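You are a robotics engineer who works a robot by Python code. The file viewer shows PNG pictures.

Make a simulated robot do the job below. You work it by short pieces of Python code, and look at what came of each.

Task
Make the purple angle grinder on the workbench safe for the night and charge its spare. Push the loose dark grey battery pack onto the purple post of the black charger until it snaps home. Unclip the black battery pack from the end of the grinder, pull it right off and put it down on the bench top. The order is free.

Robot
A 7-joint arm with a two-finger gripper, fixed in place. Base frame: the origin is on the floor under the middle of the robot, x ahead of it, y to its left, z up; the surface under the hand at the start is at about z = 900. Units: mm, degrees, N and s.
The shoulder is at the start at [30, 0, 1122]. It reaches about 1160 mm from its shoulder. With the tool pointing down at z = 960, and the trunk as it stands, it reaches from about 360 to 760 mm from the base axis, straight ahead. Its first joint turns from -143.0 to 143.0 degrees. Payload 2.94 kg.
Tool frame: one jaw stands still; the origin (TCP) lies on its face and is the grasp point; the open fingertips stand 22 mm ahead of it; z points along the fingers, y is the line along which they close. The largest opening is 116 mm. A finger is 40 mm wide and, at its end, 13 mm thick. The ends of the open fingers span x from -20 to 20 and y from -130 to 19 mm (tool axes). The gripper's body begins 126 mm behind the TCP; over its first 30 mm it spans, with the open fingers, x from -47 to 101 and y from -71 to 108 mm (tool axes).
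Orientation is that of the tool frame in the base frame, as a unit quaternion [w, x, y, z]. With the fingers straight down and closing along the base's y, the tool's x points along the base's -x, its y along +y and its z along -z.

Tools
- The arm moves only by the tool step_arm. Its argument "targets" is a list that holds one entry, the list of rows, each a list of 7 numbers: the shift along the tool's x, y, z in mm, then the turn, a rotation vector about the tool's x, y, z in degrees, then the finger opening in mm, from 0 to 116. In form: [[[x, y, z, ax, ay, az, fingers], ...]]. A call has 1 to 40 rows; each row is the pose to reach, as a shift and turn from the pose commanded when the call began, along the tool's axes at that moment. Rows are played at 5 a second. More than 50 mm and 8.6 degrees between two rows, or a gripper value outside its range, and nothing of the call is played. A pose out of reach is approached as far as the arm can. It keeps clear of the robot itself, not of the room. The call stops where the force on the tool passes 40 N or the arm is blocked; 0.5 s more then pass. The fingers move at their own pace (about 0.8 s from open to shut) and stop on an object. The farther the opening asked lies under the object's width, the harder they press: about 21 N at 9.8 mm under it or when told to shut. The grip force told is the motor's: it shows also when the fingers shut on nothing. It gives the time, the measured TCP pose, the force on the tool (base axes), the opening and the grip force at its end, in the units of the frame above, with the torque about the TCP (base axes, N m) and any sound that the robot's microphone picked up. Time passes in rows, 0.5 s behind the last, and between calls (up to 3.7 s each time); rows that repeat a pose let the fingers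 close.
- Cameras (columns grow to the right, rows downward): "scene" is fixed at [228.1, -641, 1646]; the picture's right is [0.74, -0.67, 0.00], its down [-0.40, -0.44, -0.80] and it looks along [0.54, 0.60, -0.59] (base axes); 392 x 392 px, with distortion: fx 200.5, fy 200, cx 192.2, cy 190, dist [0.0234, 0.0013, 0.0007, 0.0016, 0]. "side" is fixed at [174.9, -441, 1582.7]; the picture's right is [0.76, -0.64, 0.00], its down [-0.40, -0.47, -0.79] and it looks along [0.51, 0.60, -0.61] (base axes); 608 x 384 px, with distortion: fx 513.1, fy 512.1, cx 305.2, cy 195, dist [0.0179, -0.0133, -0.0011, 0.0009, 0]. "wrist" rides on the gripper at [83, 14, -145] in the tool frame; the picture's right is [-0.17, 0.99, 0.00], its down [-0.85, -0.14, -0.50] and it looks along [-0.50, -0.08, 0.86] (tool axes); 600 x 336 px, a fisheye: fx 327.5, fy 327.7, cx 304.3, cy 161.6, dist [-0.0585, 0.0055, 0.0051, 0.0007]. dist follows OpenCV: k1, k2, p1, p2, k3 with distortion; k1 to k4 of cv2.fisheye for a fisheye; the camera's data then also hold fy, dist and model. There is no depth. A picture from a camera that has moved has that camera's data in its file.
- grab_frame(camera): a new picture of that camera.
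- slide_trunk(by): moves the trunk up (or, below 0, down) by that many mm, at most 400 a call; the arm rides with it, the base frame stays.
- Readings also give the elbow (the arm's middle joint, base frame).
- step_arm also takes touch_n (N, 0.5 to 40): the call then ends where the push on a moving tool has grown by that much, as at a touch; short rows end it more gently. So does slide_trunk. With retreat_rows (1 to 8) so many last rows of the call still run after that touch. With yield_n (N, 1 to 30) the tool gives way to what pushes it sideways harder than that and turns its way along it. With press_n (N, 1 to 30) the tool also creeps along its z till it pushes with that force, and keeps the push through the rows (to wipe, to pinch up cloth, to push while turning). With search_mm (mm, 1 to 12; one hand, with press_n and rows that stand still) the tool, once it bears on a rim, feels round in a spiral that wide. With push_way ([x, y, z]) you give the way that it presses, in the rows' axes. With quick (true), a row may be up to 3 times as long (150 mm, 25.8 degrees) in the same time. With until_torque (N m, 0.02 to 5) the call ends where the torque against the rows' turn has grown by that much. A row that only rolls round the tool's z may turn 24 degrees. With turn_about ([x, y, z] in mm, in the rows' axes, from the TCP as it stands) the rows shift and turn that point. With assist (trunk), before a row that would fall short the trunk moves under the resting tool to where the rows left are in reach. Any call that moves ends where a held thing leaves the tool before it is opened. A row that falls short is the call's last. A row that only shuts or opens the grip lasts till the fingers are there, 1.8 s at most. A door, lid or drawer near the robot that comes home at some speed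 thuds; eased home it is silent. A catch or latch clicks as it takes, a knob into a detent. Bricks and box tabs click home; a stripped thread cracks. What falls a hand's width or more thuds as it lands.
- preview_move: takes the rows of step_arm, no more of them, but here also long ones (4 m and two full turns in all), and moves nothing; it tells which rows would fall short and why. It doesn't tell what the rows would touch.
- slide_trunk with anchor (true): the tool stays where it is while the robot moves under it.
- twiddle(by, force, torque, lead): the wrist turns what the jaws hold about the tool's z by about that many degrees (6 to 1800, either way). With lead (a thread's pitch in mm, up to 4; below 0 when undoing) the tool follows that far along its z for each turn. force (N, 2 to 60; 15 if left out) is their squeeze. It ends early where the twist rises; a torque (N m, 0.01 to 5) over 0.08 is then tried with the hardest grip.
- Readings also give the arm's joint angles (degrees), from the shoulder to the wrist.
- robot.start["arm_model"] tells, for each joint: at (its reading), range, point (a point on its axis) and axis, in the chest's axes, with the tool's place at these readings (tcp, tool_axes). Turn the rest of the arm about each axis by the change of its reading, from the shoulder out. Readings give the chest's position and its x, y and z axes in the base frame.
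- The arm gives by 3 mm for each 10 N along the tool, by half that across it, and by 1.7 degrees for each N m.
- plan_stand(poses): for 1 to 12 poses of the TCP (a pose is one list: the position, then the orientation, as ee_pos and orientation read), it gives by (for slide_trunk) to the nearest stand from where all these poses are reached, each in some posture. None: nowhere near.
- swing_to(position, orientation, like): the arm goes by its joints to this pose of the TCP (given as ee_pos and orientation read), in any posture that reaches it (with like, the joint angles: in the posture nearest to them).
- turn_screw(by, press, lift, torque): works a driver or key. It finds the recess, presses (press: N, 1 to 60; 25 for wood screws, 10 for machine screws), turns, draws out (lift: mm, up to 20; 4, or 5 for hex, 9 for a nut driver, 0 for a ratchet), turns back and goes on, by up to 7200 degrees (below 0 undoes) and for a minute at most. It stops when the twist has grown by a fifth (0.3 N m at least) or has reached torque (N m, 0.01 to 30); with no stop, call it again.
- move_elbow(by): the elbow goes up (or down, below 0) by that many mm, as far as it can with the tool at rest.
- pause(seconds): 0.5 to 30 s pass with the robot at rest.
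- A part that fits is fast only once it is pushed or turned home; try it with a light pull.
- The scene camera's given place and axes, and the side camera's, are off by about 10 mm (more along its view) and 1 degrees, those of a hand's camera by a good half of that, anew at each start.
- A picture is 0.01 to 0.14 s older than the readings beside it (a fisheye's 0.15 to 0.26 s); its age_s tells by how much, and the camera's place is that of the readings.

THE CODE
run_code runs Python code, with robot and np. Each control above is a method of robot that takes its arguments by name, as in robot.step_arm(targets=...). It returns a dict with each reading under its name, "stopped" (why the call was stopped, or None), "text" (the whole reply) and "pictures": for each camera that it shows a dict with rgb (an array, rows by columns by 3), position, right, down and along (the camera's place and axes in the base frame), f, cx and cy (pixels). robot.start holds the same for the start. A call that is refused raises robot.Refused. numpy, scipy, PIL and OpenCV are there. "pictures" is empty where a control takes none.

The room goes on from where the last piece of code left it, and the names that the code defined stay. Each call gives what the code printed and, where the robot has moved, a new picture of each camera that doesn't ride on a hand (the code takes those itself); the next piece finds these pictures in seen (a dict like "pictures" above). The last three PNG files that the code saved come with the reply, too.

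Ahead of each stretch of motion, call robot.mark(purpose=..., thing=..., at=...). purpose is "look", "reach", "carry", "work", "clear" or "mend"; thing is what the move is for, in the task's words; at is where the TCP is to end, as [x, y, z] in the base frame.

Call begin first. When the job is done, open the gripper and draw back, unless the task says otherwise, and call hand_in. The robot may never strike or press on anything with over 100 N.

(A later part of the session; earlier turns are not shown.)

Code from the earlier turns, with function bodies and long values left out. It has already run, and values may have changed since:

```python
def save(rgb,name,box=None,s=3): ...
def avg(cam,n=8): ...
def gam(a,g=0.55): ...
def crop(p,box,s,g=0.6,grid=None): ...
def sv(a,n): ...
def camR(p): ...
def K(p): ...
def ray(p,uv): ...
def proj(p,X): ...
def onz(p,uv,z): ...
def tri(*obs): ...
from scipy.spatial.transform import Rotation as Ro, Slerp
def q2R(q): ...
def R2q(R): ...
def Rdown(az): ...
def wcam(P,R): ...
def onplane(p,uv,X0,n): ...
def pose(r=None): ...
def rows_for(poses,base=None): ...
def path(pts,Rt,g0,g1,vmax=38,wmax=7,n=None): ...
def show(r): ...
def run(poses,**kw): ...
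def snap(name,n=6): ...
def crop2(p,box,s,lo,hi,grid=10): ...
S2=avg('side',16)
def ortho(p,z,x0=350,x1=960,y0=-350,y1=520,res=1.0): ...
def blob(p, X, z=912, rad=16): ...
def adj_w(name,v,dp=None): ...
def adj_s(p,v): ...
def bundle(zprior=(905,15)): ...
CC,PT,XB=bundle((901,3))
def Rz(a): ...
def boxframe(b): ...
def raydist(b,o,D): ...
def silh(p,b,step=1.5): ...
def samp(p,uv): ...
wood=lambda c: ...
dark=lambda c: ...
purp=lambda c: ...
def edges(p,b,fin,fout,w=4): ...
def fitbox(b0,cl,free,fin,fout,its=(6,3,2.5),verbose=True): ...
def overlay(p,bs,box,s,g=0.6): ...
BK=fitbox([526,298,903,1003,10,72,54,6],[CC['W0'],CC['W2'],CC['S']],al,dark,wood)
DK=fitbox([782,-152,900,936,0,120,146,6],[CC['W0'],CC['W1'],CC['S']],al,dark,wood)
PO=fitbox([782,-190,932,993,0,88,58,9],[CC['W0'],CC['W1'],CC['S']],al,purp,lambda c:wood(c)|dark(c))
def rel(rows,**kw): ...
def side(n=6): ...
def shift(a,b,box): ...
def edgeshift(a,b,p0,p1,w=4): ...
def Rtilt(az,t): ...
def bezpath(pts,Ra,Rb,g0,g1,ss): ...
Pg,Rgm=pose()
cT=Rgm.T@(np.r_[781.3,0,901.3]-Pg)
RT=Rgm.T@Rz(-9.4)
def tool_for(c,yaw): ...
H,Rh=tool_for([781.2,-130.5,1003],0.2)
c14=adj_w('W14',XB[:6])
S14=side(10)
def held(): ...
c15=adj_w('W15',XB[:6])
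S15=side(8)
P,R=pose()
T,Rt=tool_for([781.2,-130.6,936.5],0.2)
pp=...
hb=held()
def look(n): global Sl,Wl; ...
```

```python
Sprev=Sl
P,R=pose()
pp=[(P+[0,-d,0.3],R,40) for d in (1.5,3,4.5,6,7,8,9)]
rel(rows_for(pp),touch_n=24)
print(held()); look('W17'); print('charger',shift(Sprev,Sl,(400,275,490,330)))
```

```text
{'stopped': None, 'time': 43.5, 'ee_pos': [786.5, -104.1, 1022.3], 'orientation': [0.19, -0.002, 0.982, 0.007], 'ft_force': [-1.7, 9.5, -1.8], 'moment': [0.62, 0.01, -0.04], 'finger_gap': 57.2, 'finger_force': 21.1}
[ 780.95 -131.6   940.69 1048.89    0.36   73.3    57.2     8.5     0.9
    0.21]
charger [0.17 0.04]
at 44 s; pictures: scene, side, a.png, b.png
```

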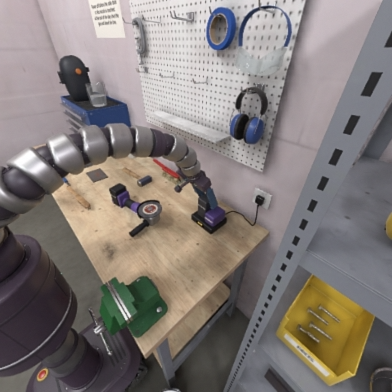

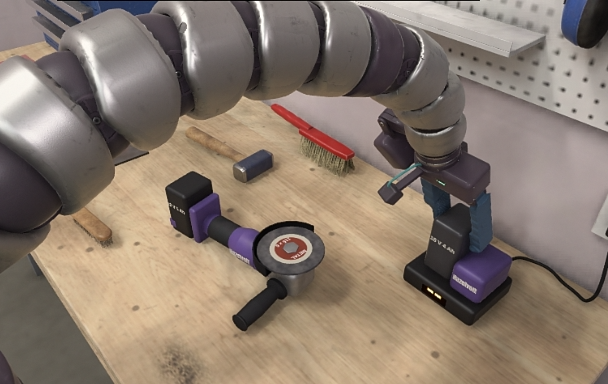

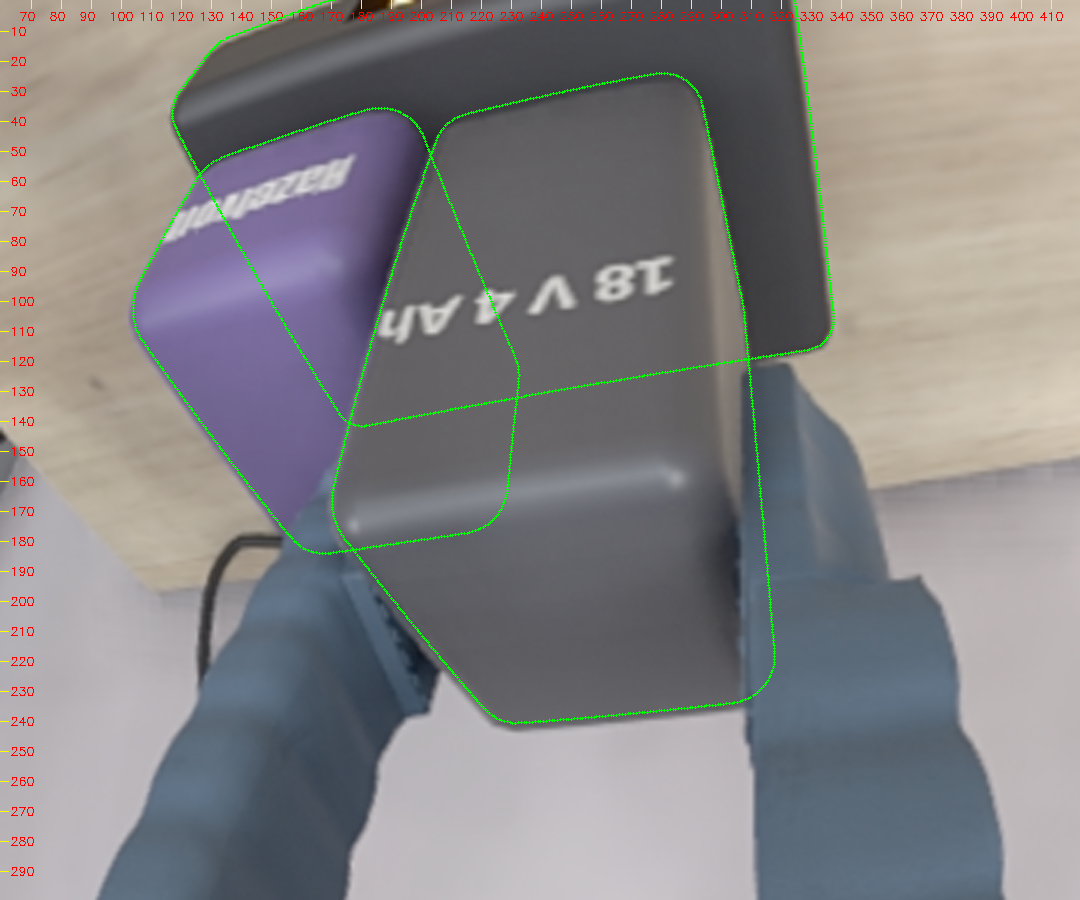

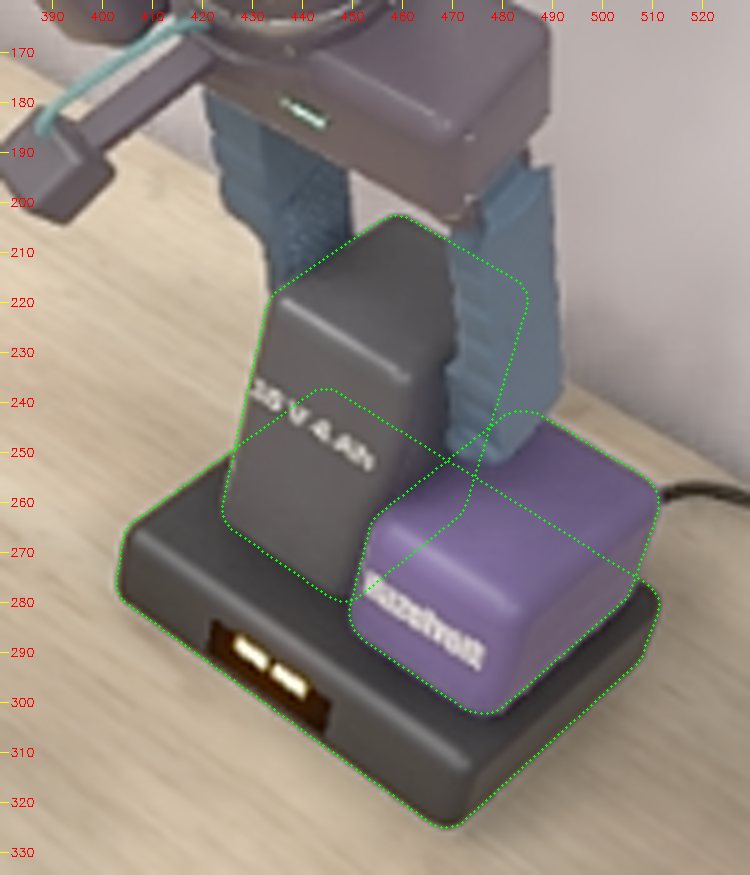

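```python
Sl=side(20)
for b in [(415,283,450,310),(450,270,515,330),(398,255,420,290),(230,145,280,185)]: print(b,shift(S2,Sl,b),shift(S2,Sprev,b))
```

```text
(415, 283, 450, 310) [0.17 0.01] [-0.01 -0.01]
(450, 270, 515, 330) [0.19 0.06] [-0.02 -0.05]
(398, 255, 420, 290) [0.25 0.14] [0.05 0.11]
(230, 145, 280, 185) [-0.12 -0.26] [-0.12 -0.24]
at 44 s; pictures: none, as the robot has not moved
```

```python
Sprev=Sl
P,R=pose()
pp=[(P+[0,y,-d],R,40) for y,d in ((2,0.5),(3.5,2),(4,3.5),(4,5),(4,6.5),(4,8),(4,9))]
rel(rows_for(pp),touch_n=28)
print(held()); look('W18'); print('charger',shift(Sprev,Sl,(450,270,515,330)))
```

```text
{'stopped': None, 'time': 45.2, 'ee_pos': [787.6, -102.8, 1020.3], 'orientation': [0.191, 0.003, 0.982, -0.002], 'ft_force': [0.2, 5.1, 9.8], 'moment': [-0.21, -0.15, -1.03], 'finger_gap': 57.2, 'finger_force': 20.5}
   >> heard: snap
[ 781.74 -130.65  939.11 1047.31   -0.4    73.3    57.2     8.5    -0.01
    0.1 ]
charger [0.72 0.66]
at 45 s; pictures: scene, side, a.png, b.png
```

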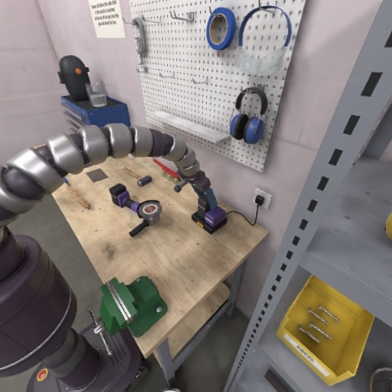

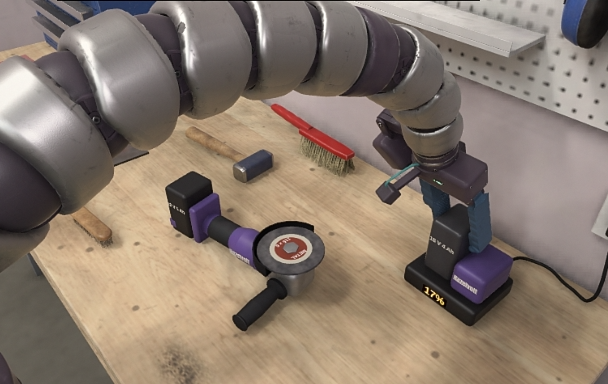

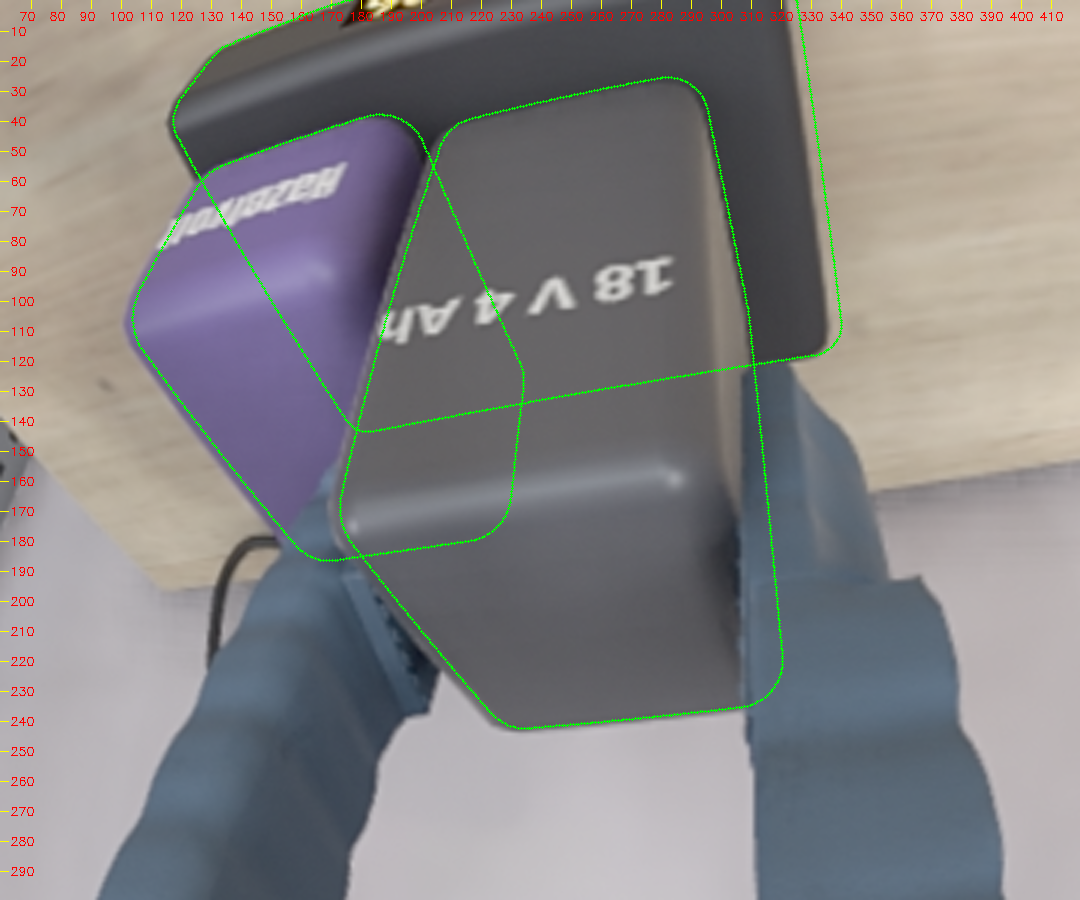

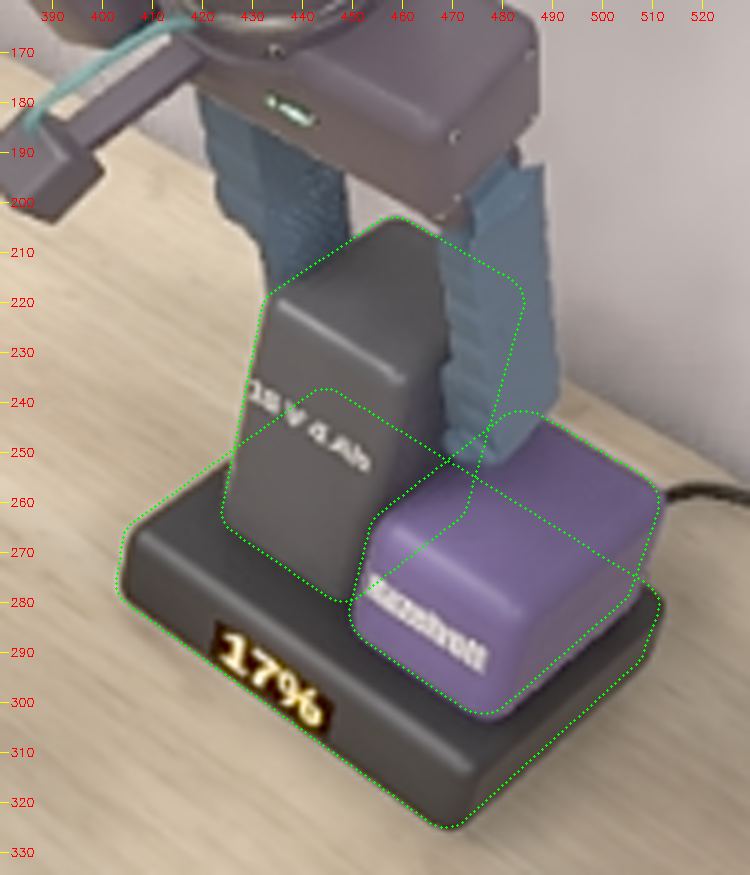

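```python
Sprev=Sl
P,R=pose()
robot.mark(purpose='work',thing='dark grey battery pack: light pull to check the fit',at=(P+[0,0,2]).round(1).tolist())
pp=[(P+[0,y,d],R,40) for y,d in ((0.5,2),(1,5),(1.5,8),(1.5,10),(1.5,11.5),(1.5,12.5),(1.5,12.5))]
rel(rows_for(pp),touch_n=18)
print(held()); look('W19'); print('charger',shift(Sprev,Sl,(450,270,515,330)))
```

```text
{'stopped': None, 'time': 47.0, 'ee_pos': [788.2, -106.6, 1025.9], 'orientation': [0.193, -0.002, 0.981, -0.001], 'ft_force': [0.6, 0.2, -6.1], 'moment': [0.15, -0.04, 0.03], 'finger_gap': 57.2, 'finger_force': 20.6}
   >> heard: pop
[ 782.74 -134.51  944.69 1052.89    0.19   73.3    57.2     8.5    -0.
   -0.15]
charger [0.55 0.25]
at 47 s; pictures: scene, side, a.png, b.png
```

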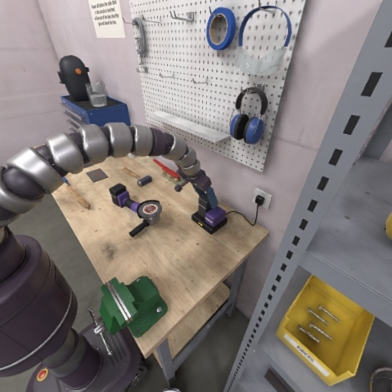

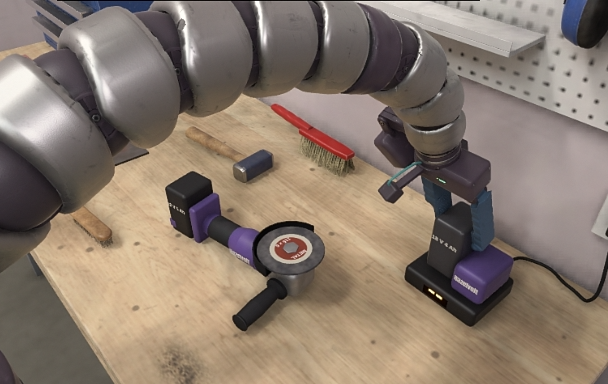

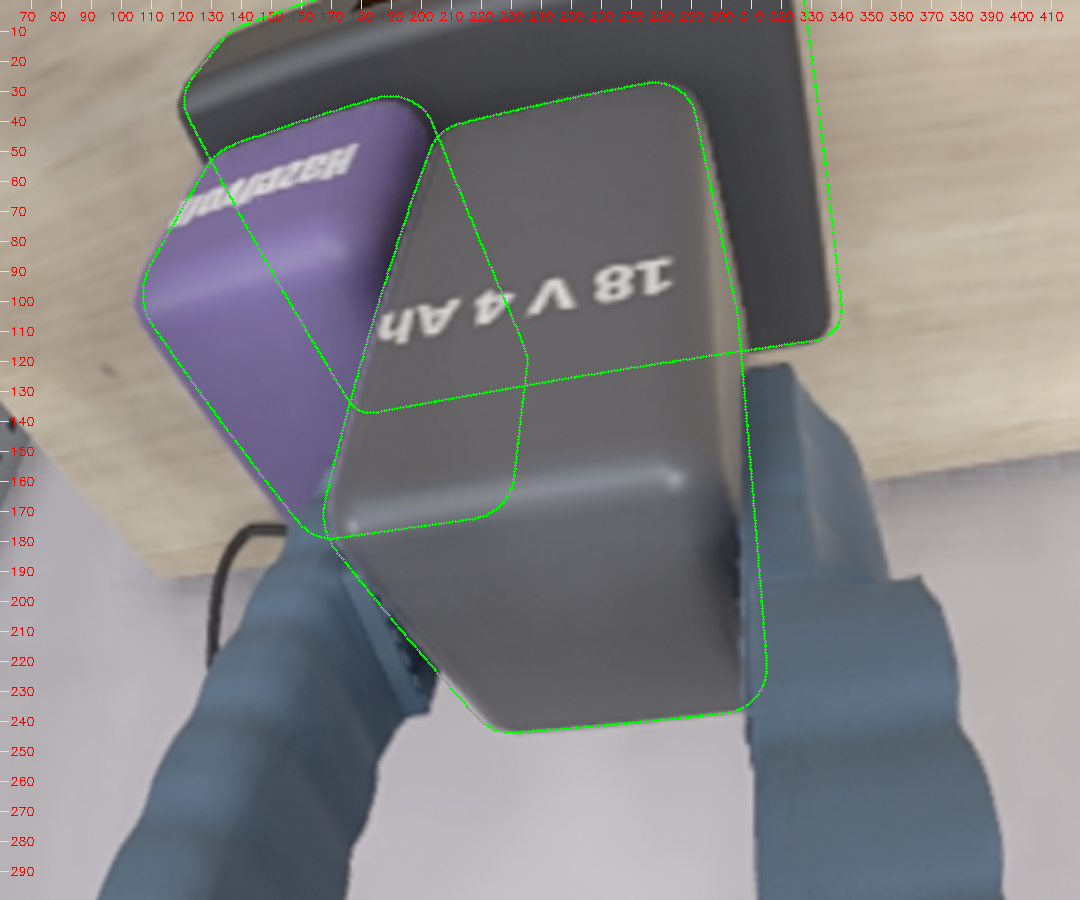

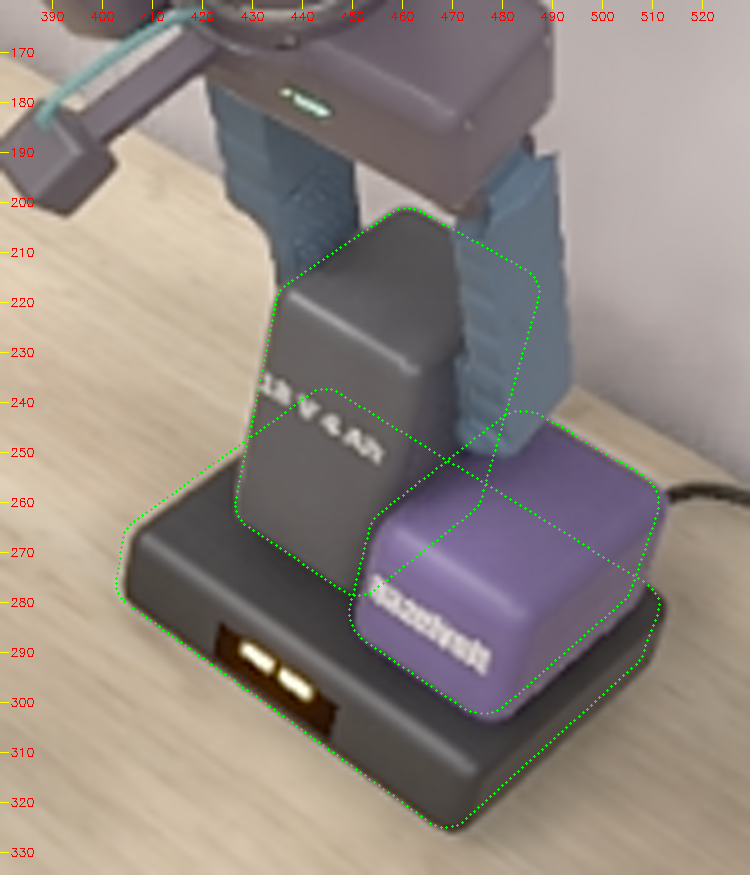

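```python
Sprev=Sl
P,R=pose()
robot.mark(purpose='work',thing='dark grey battery pack: press it home on the post again',at=(P+[0,2,-5]).round(1).tolist())
pp=[(P+[-0.3,y,d],R,40) for y,d in ((2,4),(2.8,14),(2.8,24),(2.8,28),(2.8,24),(2.8,14),(2.8,5),(2.8,0),(2.8,-3.5),(2.8,-6.5),(2.8,-9),(2.8,-11),(2.8,-12.5))]
rel(rows_for(pp))
print(held()); look('W20'); print('charger',shift(Sprev,Sl,(450,270,515,330)))
```

```text
{'stopped': None, 'time': 49.7, 'ee_pos': [786.2, -105.1, 1020.4], 'orientation': [0.192, 0.001, 0.981, -0.002], 'ft_force': [-2.4, -2.8, 12.9], 'moment': [-0.4, -0.16, -1.03], 'finger_gap': 57.2, 'finger_force': 21.1}
   >> heard: snap
[ 780.51 -133.    939.22 1047.42   -0.17   73.3    57.2     8.5    -0.05
   -0.03]
charger [-0.26  0.21]
at 50 s; pictures: scene, side, a.png, b.png
```

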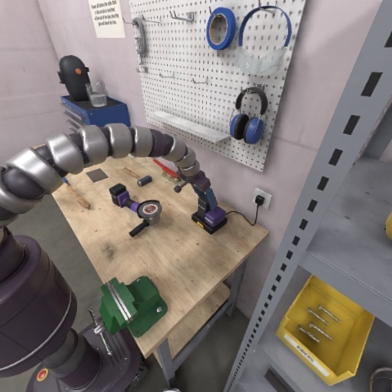

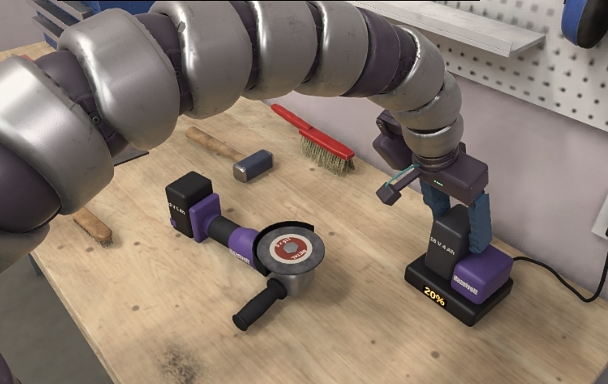

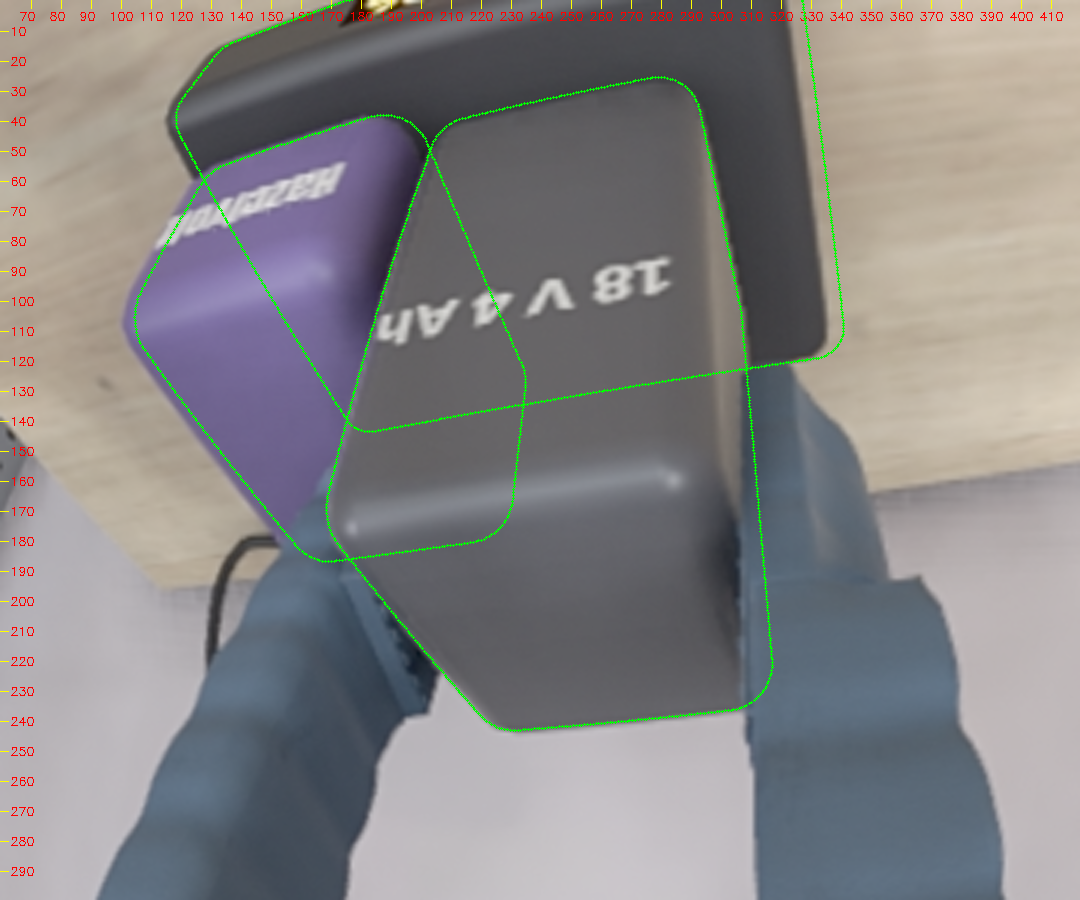

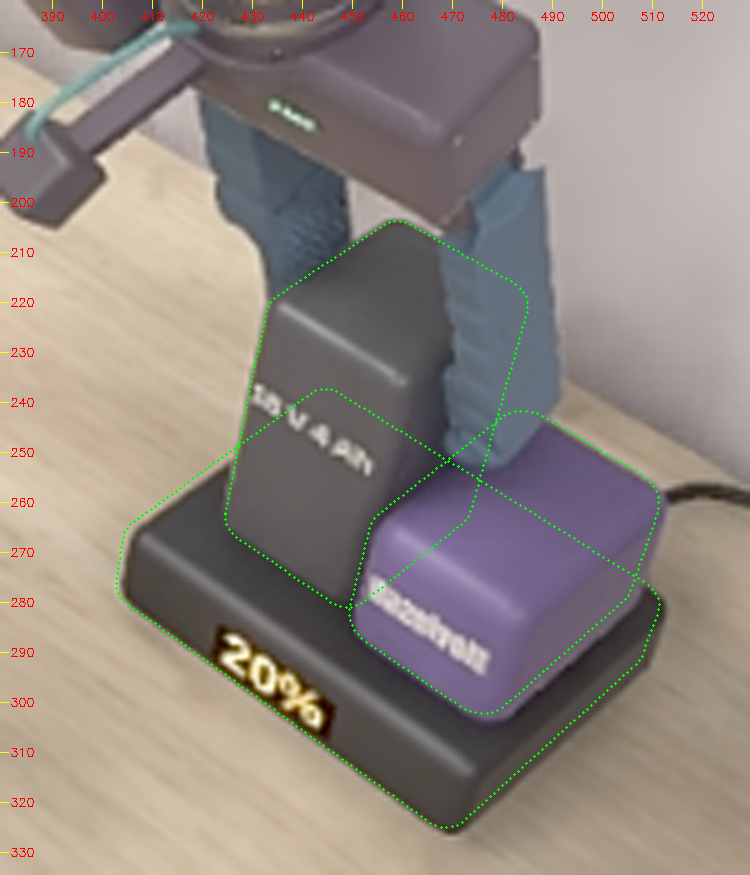

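```python
Sprev=Sl
P,R=pose()
robot.mark(purpose='work',thing='dark grey battery pack: light pull to check the fit',at=(P+[0,0,1]).round(1).tolist())
pp=[(P+[0,0,d],R,40) for d in (2,4.5,6.5,7.5,7.5,7.5)]
rel(rows_for(pp))
print(held()); look('W21'); print('charger',shift(Sprev,Sl,(450,270,515,330)))
```

```text
{'stopped': None, 'time': 51.0, 'ee_pos': [786.4, -105.2, 1020.3], 'orientation': [0.192, 0.0, 0.981, -0.001], 'ft_force': [-3.5, -3.4, -0.5], 'moment': [0.16, 0.3, 0.05], 'finger_gap': 57.2, 'finger_force': 20.7}
   >> mean force: [-1.42, -3.46, -2.68]
[ 780.78 -133.07  939.08 1047.28   -0.04   73.3    57.2     8.5     0.04
   -0.03]
charger [ 0.17 -0.1 ]
at 51 s; pictures: scene, side, a.png, b.png
```

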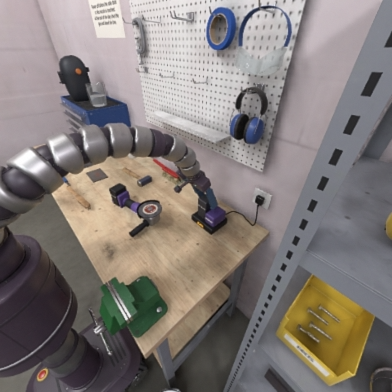

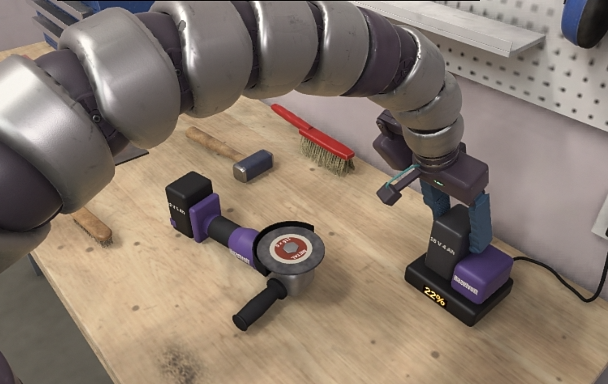

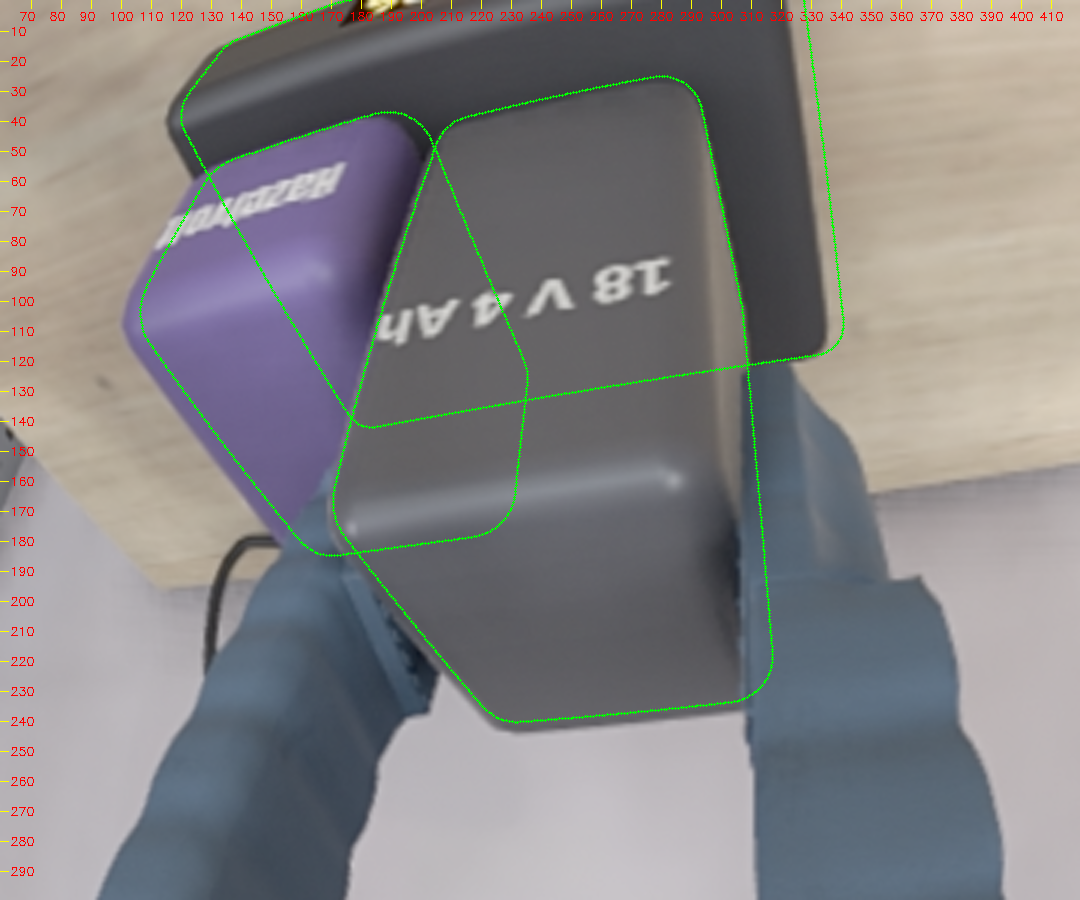

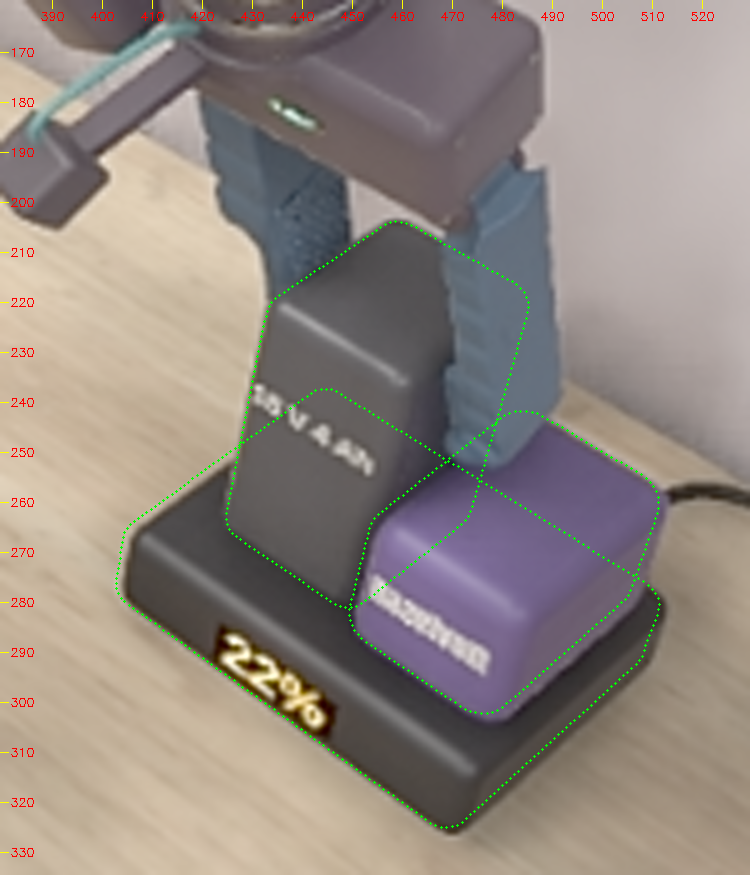

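```python
Sl=side(12)
BK3=fitbox(BK+np.r_[-3,3,0,0,0,0,0,0],[Sl],[0,1,4],dark,wood)
c=BK[:2]-Rz(10.3)[:2,1]*39
PL=fitbox([c[0],c[1],902,987,10.3,72,19,6],[CC['W0'],CC['S']],[0,1,2,3,5,6],purp,lambda c:wood(c)|dark(c))
print(Rz(10.3).T@np.r_[PL[:2]-BK[:2],0])
yw=BK3[4]; ux=Rz(yw)[:,0]; ax=Rz(yw)[:,1]
P,R=pose()
robot.mark(purpose='clear',thing='dark grey battery pack',at=(P+[0,4,0]-R[:,2]*66).round(1).tolist())
pp=[(P+[0,0,-.5],R,70),(P+[0,3,0],R,78)]+[(P+[0,5,0]-R[:,2]*d,R,78) for d in (6,20,42,66)]
rel(rows_for(pp))
P,R=pose()
A=np.r_[BK3[:2],1046]+ax*33; Rk=Rdown(180+yw)
robot.mark(purpose='reach',thing='black battery pack on the grinder',at=(np.r_[BK3[:2],1000]+ax*29).round(1).tolist())
pp=path([P+[-50,10,45],A+[10,-30,75],A],Rk,78,70)
print(np.array([p[0] for p in pp]).round().T)
rel(rows_for(pp))
snap('W22',8); Wl=adj_w('W22',XB[:6]); Sl=side(10)
BK4=fitbox(BK3,[Wl],[0,1,4],dark,wood)
def plate(b):
    q=PL.copy(); q[:2]=b[:2]+(Rz(b[4]-10.3)@np.r_[PL[:2]-BK[:2],0])[:2]; q[4]=b[4]; return q
sv(overlay(Wl,[BK4,plate(BK4)],(60,0,420,300),3.5,g=0.6),'a.png')
sv(overlay(Sl,[BK3,plate(BK3)],(140,100,260,260),6,g=0.6),'b.png')
sv(crop(Sl,(390,190,530,335),5),'c.png')
```

```text
[ 519.76  286.03  904.34 1012.12   11.32   72.78   57.25    7.94] rms 0.19 [76]
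[529.43 243.2  902.9  986.63  10.3   67.73  16.91   6.  ] rms 0.39 [64, 63]
[ -0.48 -38.51   0.  ]
{'stopped': None, 'time': 53.8, 'ee_pos': [760.8, -96.7, 1081.7], 'orientation': [0.194, -0.006, 0.981, 0.0], 'ft_force': [-0.1, 0.6, -0.1], 'moment': [-0.08, 0.03, -0.03], 'finger_gap': 77.5, 'finger_force': 0.0}
[[ 758.  750.  739.  725.  710.  693.  676.  658.  639.  621.  603.  585.
   569.  554.  541.  530.  522.  516.  514.  513.]
 [ -96.  -91.  -80.  -64.  -43.  -18.   10.   41.   73.  106.  139.  172.
   203.  232.  258.  281.  299.  311.  317.  318.]
 [1084. 1089. 1095. 1100. 1104. 1107. 1109. 1110. 1110. 1109. 1106. 1103.
  1098. 1092. 1085. 1077. 1067. 1057. 1049. 1046.]]
{'stopped': None, 'time': 59.0, 'ee_pos': [518.0, 320.3, 1046.1], 'orientation': [-0.003, -0.096, 0.995, -0.001], 'ft_force': [-0.1, 0.1, 0.9], 'moment': [-0.03, -0.02, -0.01], 'finger_gap': 71.7, 'finger_force': 0.0}
[ 523.11  287.01  904.34 1012.12   11.27   72.78   57.25    7.94] rms 0.41 [139]
at 59 s; pictures: scene, side, a.png, b.png, c.png
```

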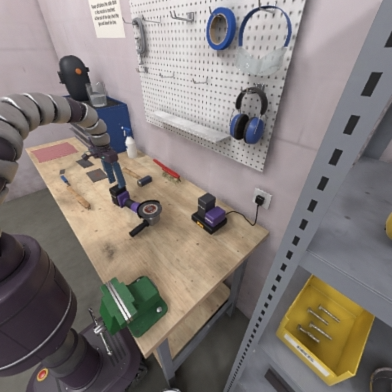

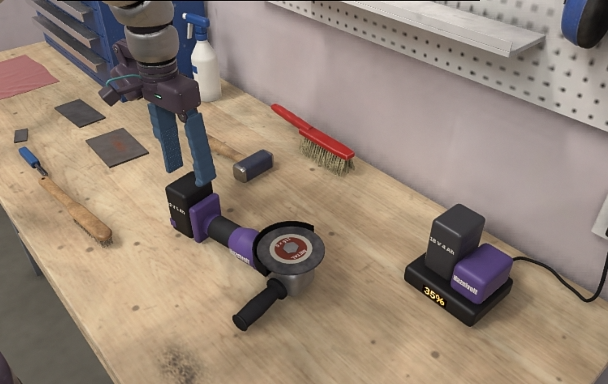

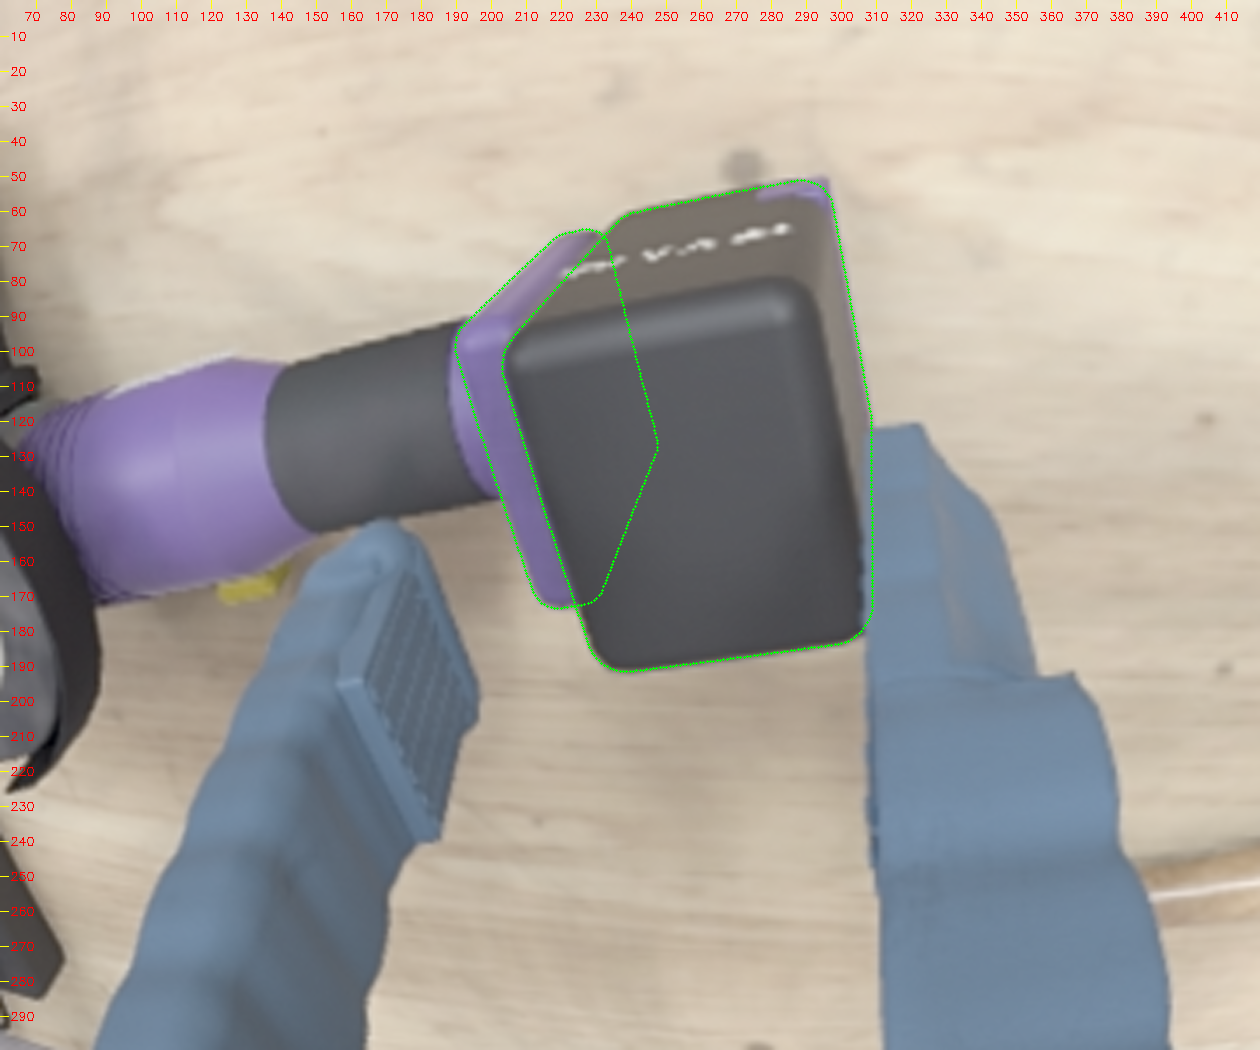

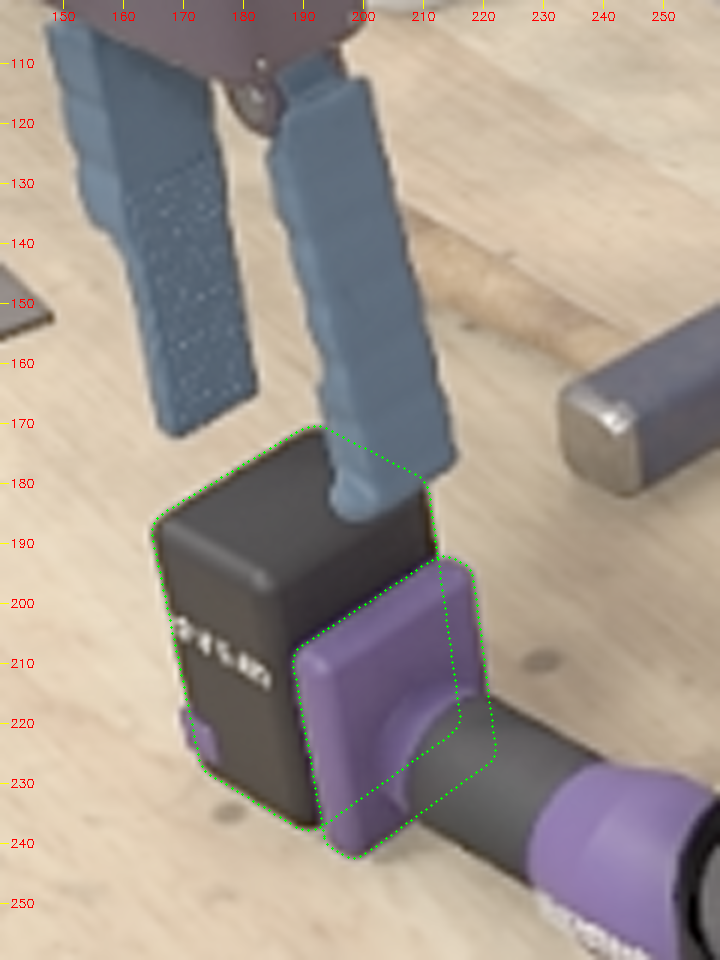

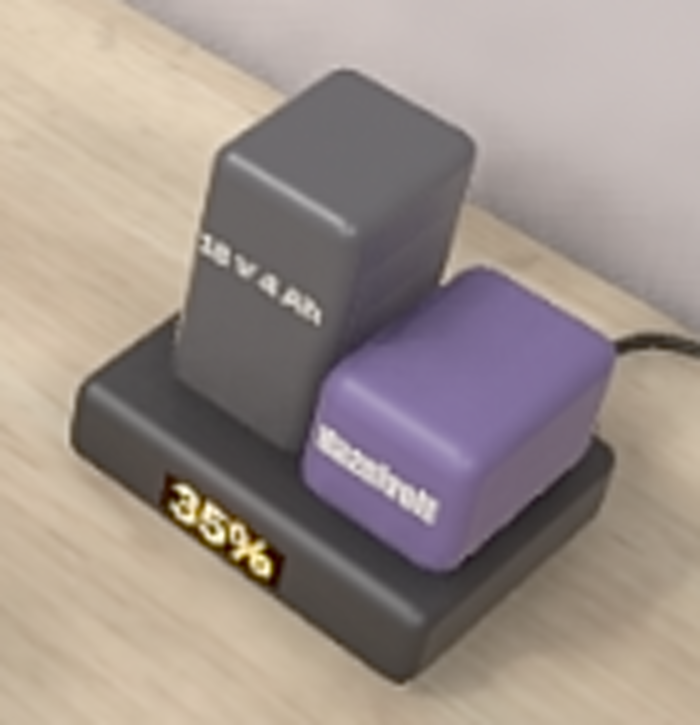

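```python
P,R=pose()
pp=[(np.r_[BK4[:2],z]+ax*a,Rk,g) for z,a,g in ((1042,33,70),(1037,32.5,70),(1032,32.3,70),(1027,32,70),(1022,31.5,70),(1017,30.5,66),(1012,30,66),(1008,29.5,62),(1005,29.5,62),(1002.5,29.5,62),(1000.5,29.5,62),(999,29.5,62),(997.5,29.5,62),(996,29.5,62),(994.5,29.5,62),(993,29.5,62),(991.5,29.5,62))]
rel(rows_for(pp),touch_n=4)
def look2(n):
    global Wl,Sl,Sprev
    Sprev=Sl; snap(n,6); Wl=adj_w(n,XB[:6]); Sl=side(8)
    sv(overlay(Wl,[BK4,plate(BK4)],(60,0,420,300),3.3,g=0.6),'a.png')
    sv(overlay(Sl,[BK3],(140,120,340,340),5,g=0.6),'b.png')
look2('W23'); P,R=pose(); print((P-np.r_[BK4[:2],0])@ax,(P-np.r_[BK4[:2],0])@ux)
```

```text
{'stopped': "stopped in row 7: the force on the tool changed by as much as was asked; the commanded pose now lies on the row's line, as far along as the tool got", 'time': 61.0, 'ee_pos': [517.2, 316.7, 1021.6], 'orientation': [-0.001, -0.099, 0.995, 0.0], 'ft_force': [0.6, 1.7, -1.0], 'moment': [0.01, 0.07, -0.02], 'finger_gap': 65.4, 'finger_force': 0.1}
   >> stopped in row 7: the force on the tool changed by as much as was asked; the commanded pose now lies on the row's line, as far along as the tool got
30.271802216045515 0.03539522740447022
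at 61 s; pictures: scene, side, a.png, b.png
```

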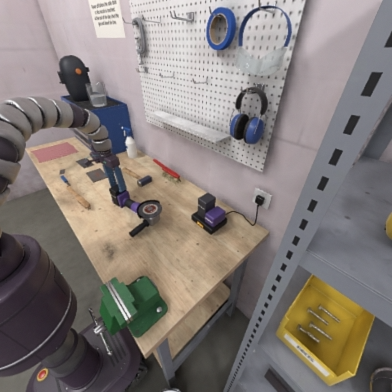

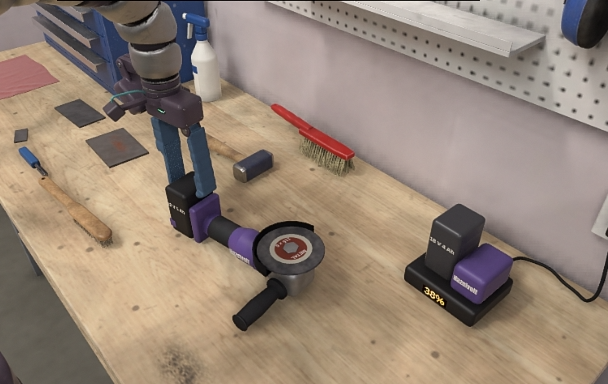

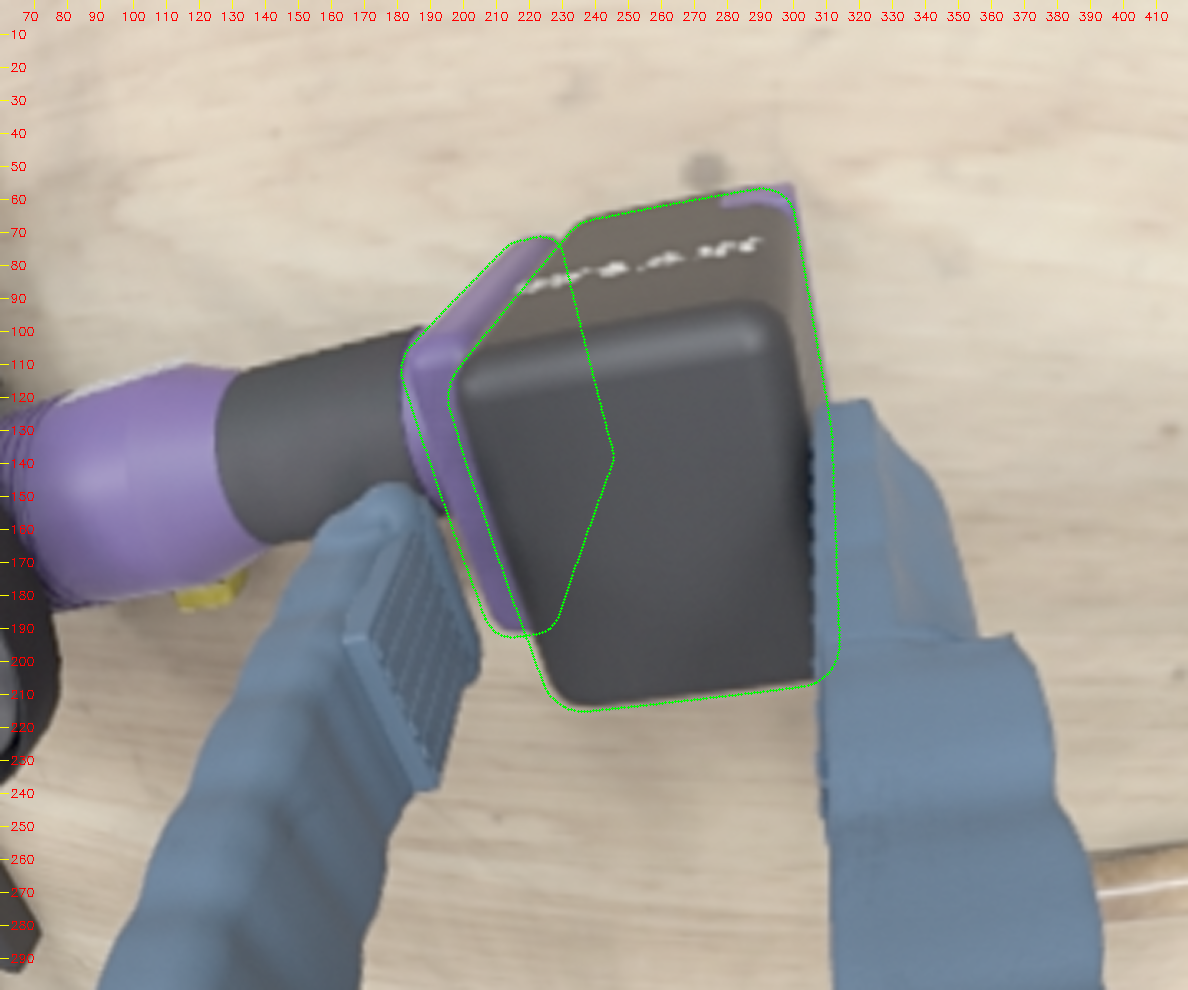

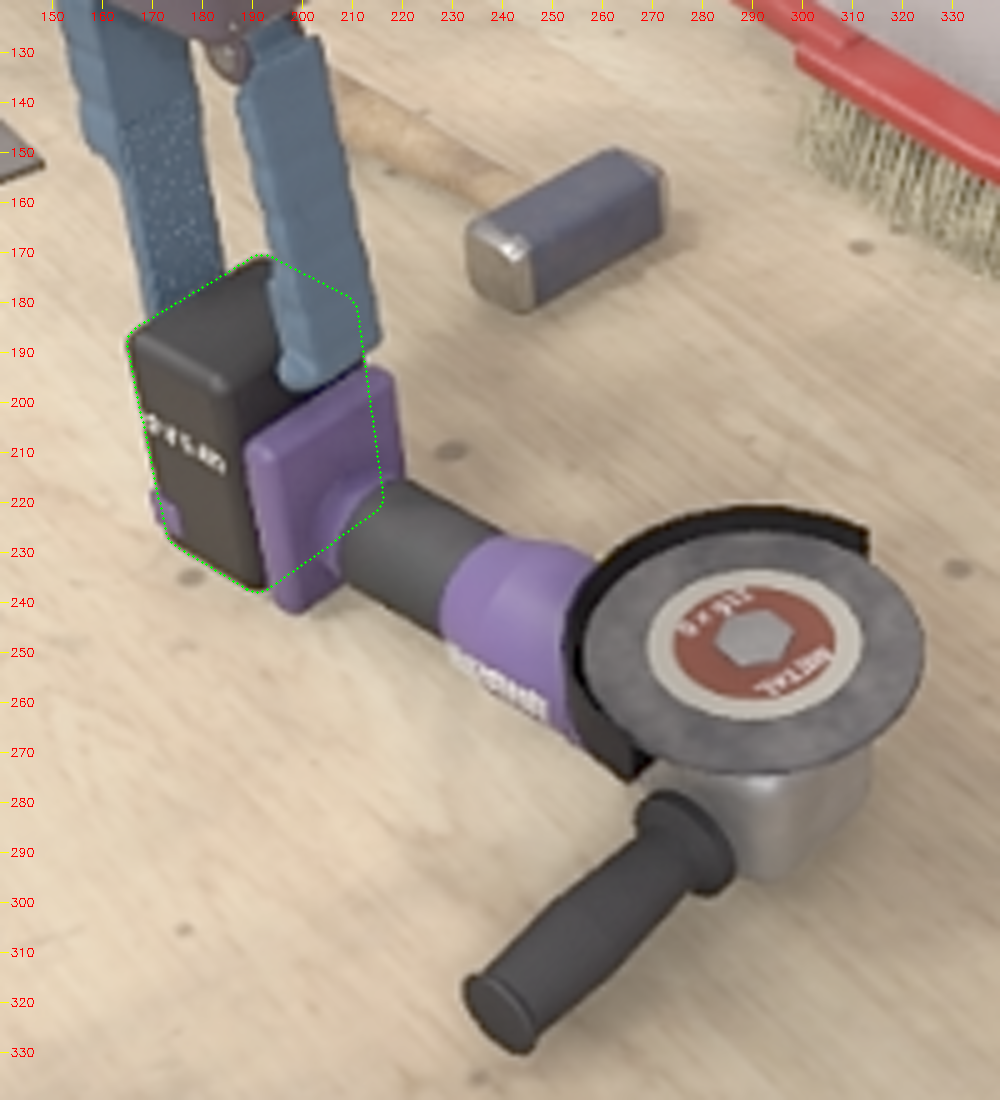

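```python
P,R=pose()
pp=[(np.r_[P[:2],z]+ax*2.2,R,g) for z,g in ((1020,65),(1016,65),(1012,62),(1008,62),(1005,62),(1002.5,62),(1000.5,62),(999,62),(997.5,62),(996,62),(994.5,62),(993,62),(991.5,62))]
rel(rows_for(pp),touch_n=5)
look2('W24'); P,R=pose(); print((P-np.r_[BK4[:2],0])@ax,(P-np.r_[BK4[:2],0])@ux)
sv(crop(Sl,(160,150,240,230),12,g=0.6,grid=10),'b.png')
```

```text
{'stopped': "stopped in row 8: the force on the tool changed by as much as was asked; the commanded pose now lies on the row's line, as far along as the tool got", 'time': 63.1, 'ee_pos': [515.2, 318.9, 1001.5], 'orientation': [-0.002, -0.099, 0.995, -0.004], 'ft_force': [-0.3, 0.7, 1.2], 'moment': [-0.01, 0.02, -0.02], 'finger_gap': 61.5, 'finger_force': 0.1}
   >> stopped in row 8: the force on the tool changed by as much as was asked; the commanded pose now lies on the row's line, as far along as the tool got
32.82153888545796 -1.493932375384897
at 63 s; pictures: scene, side, a.png, b.png
```

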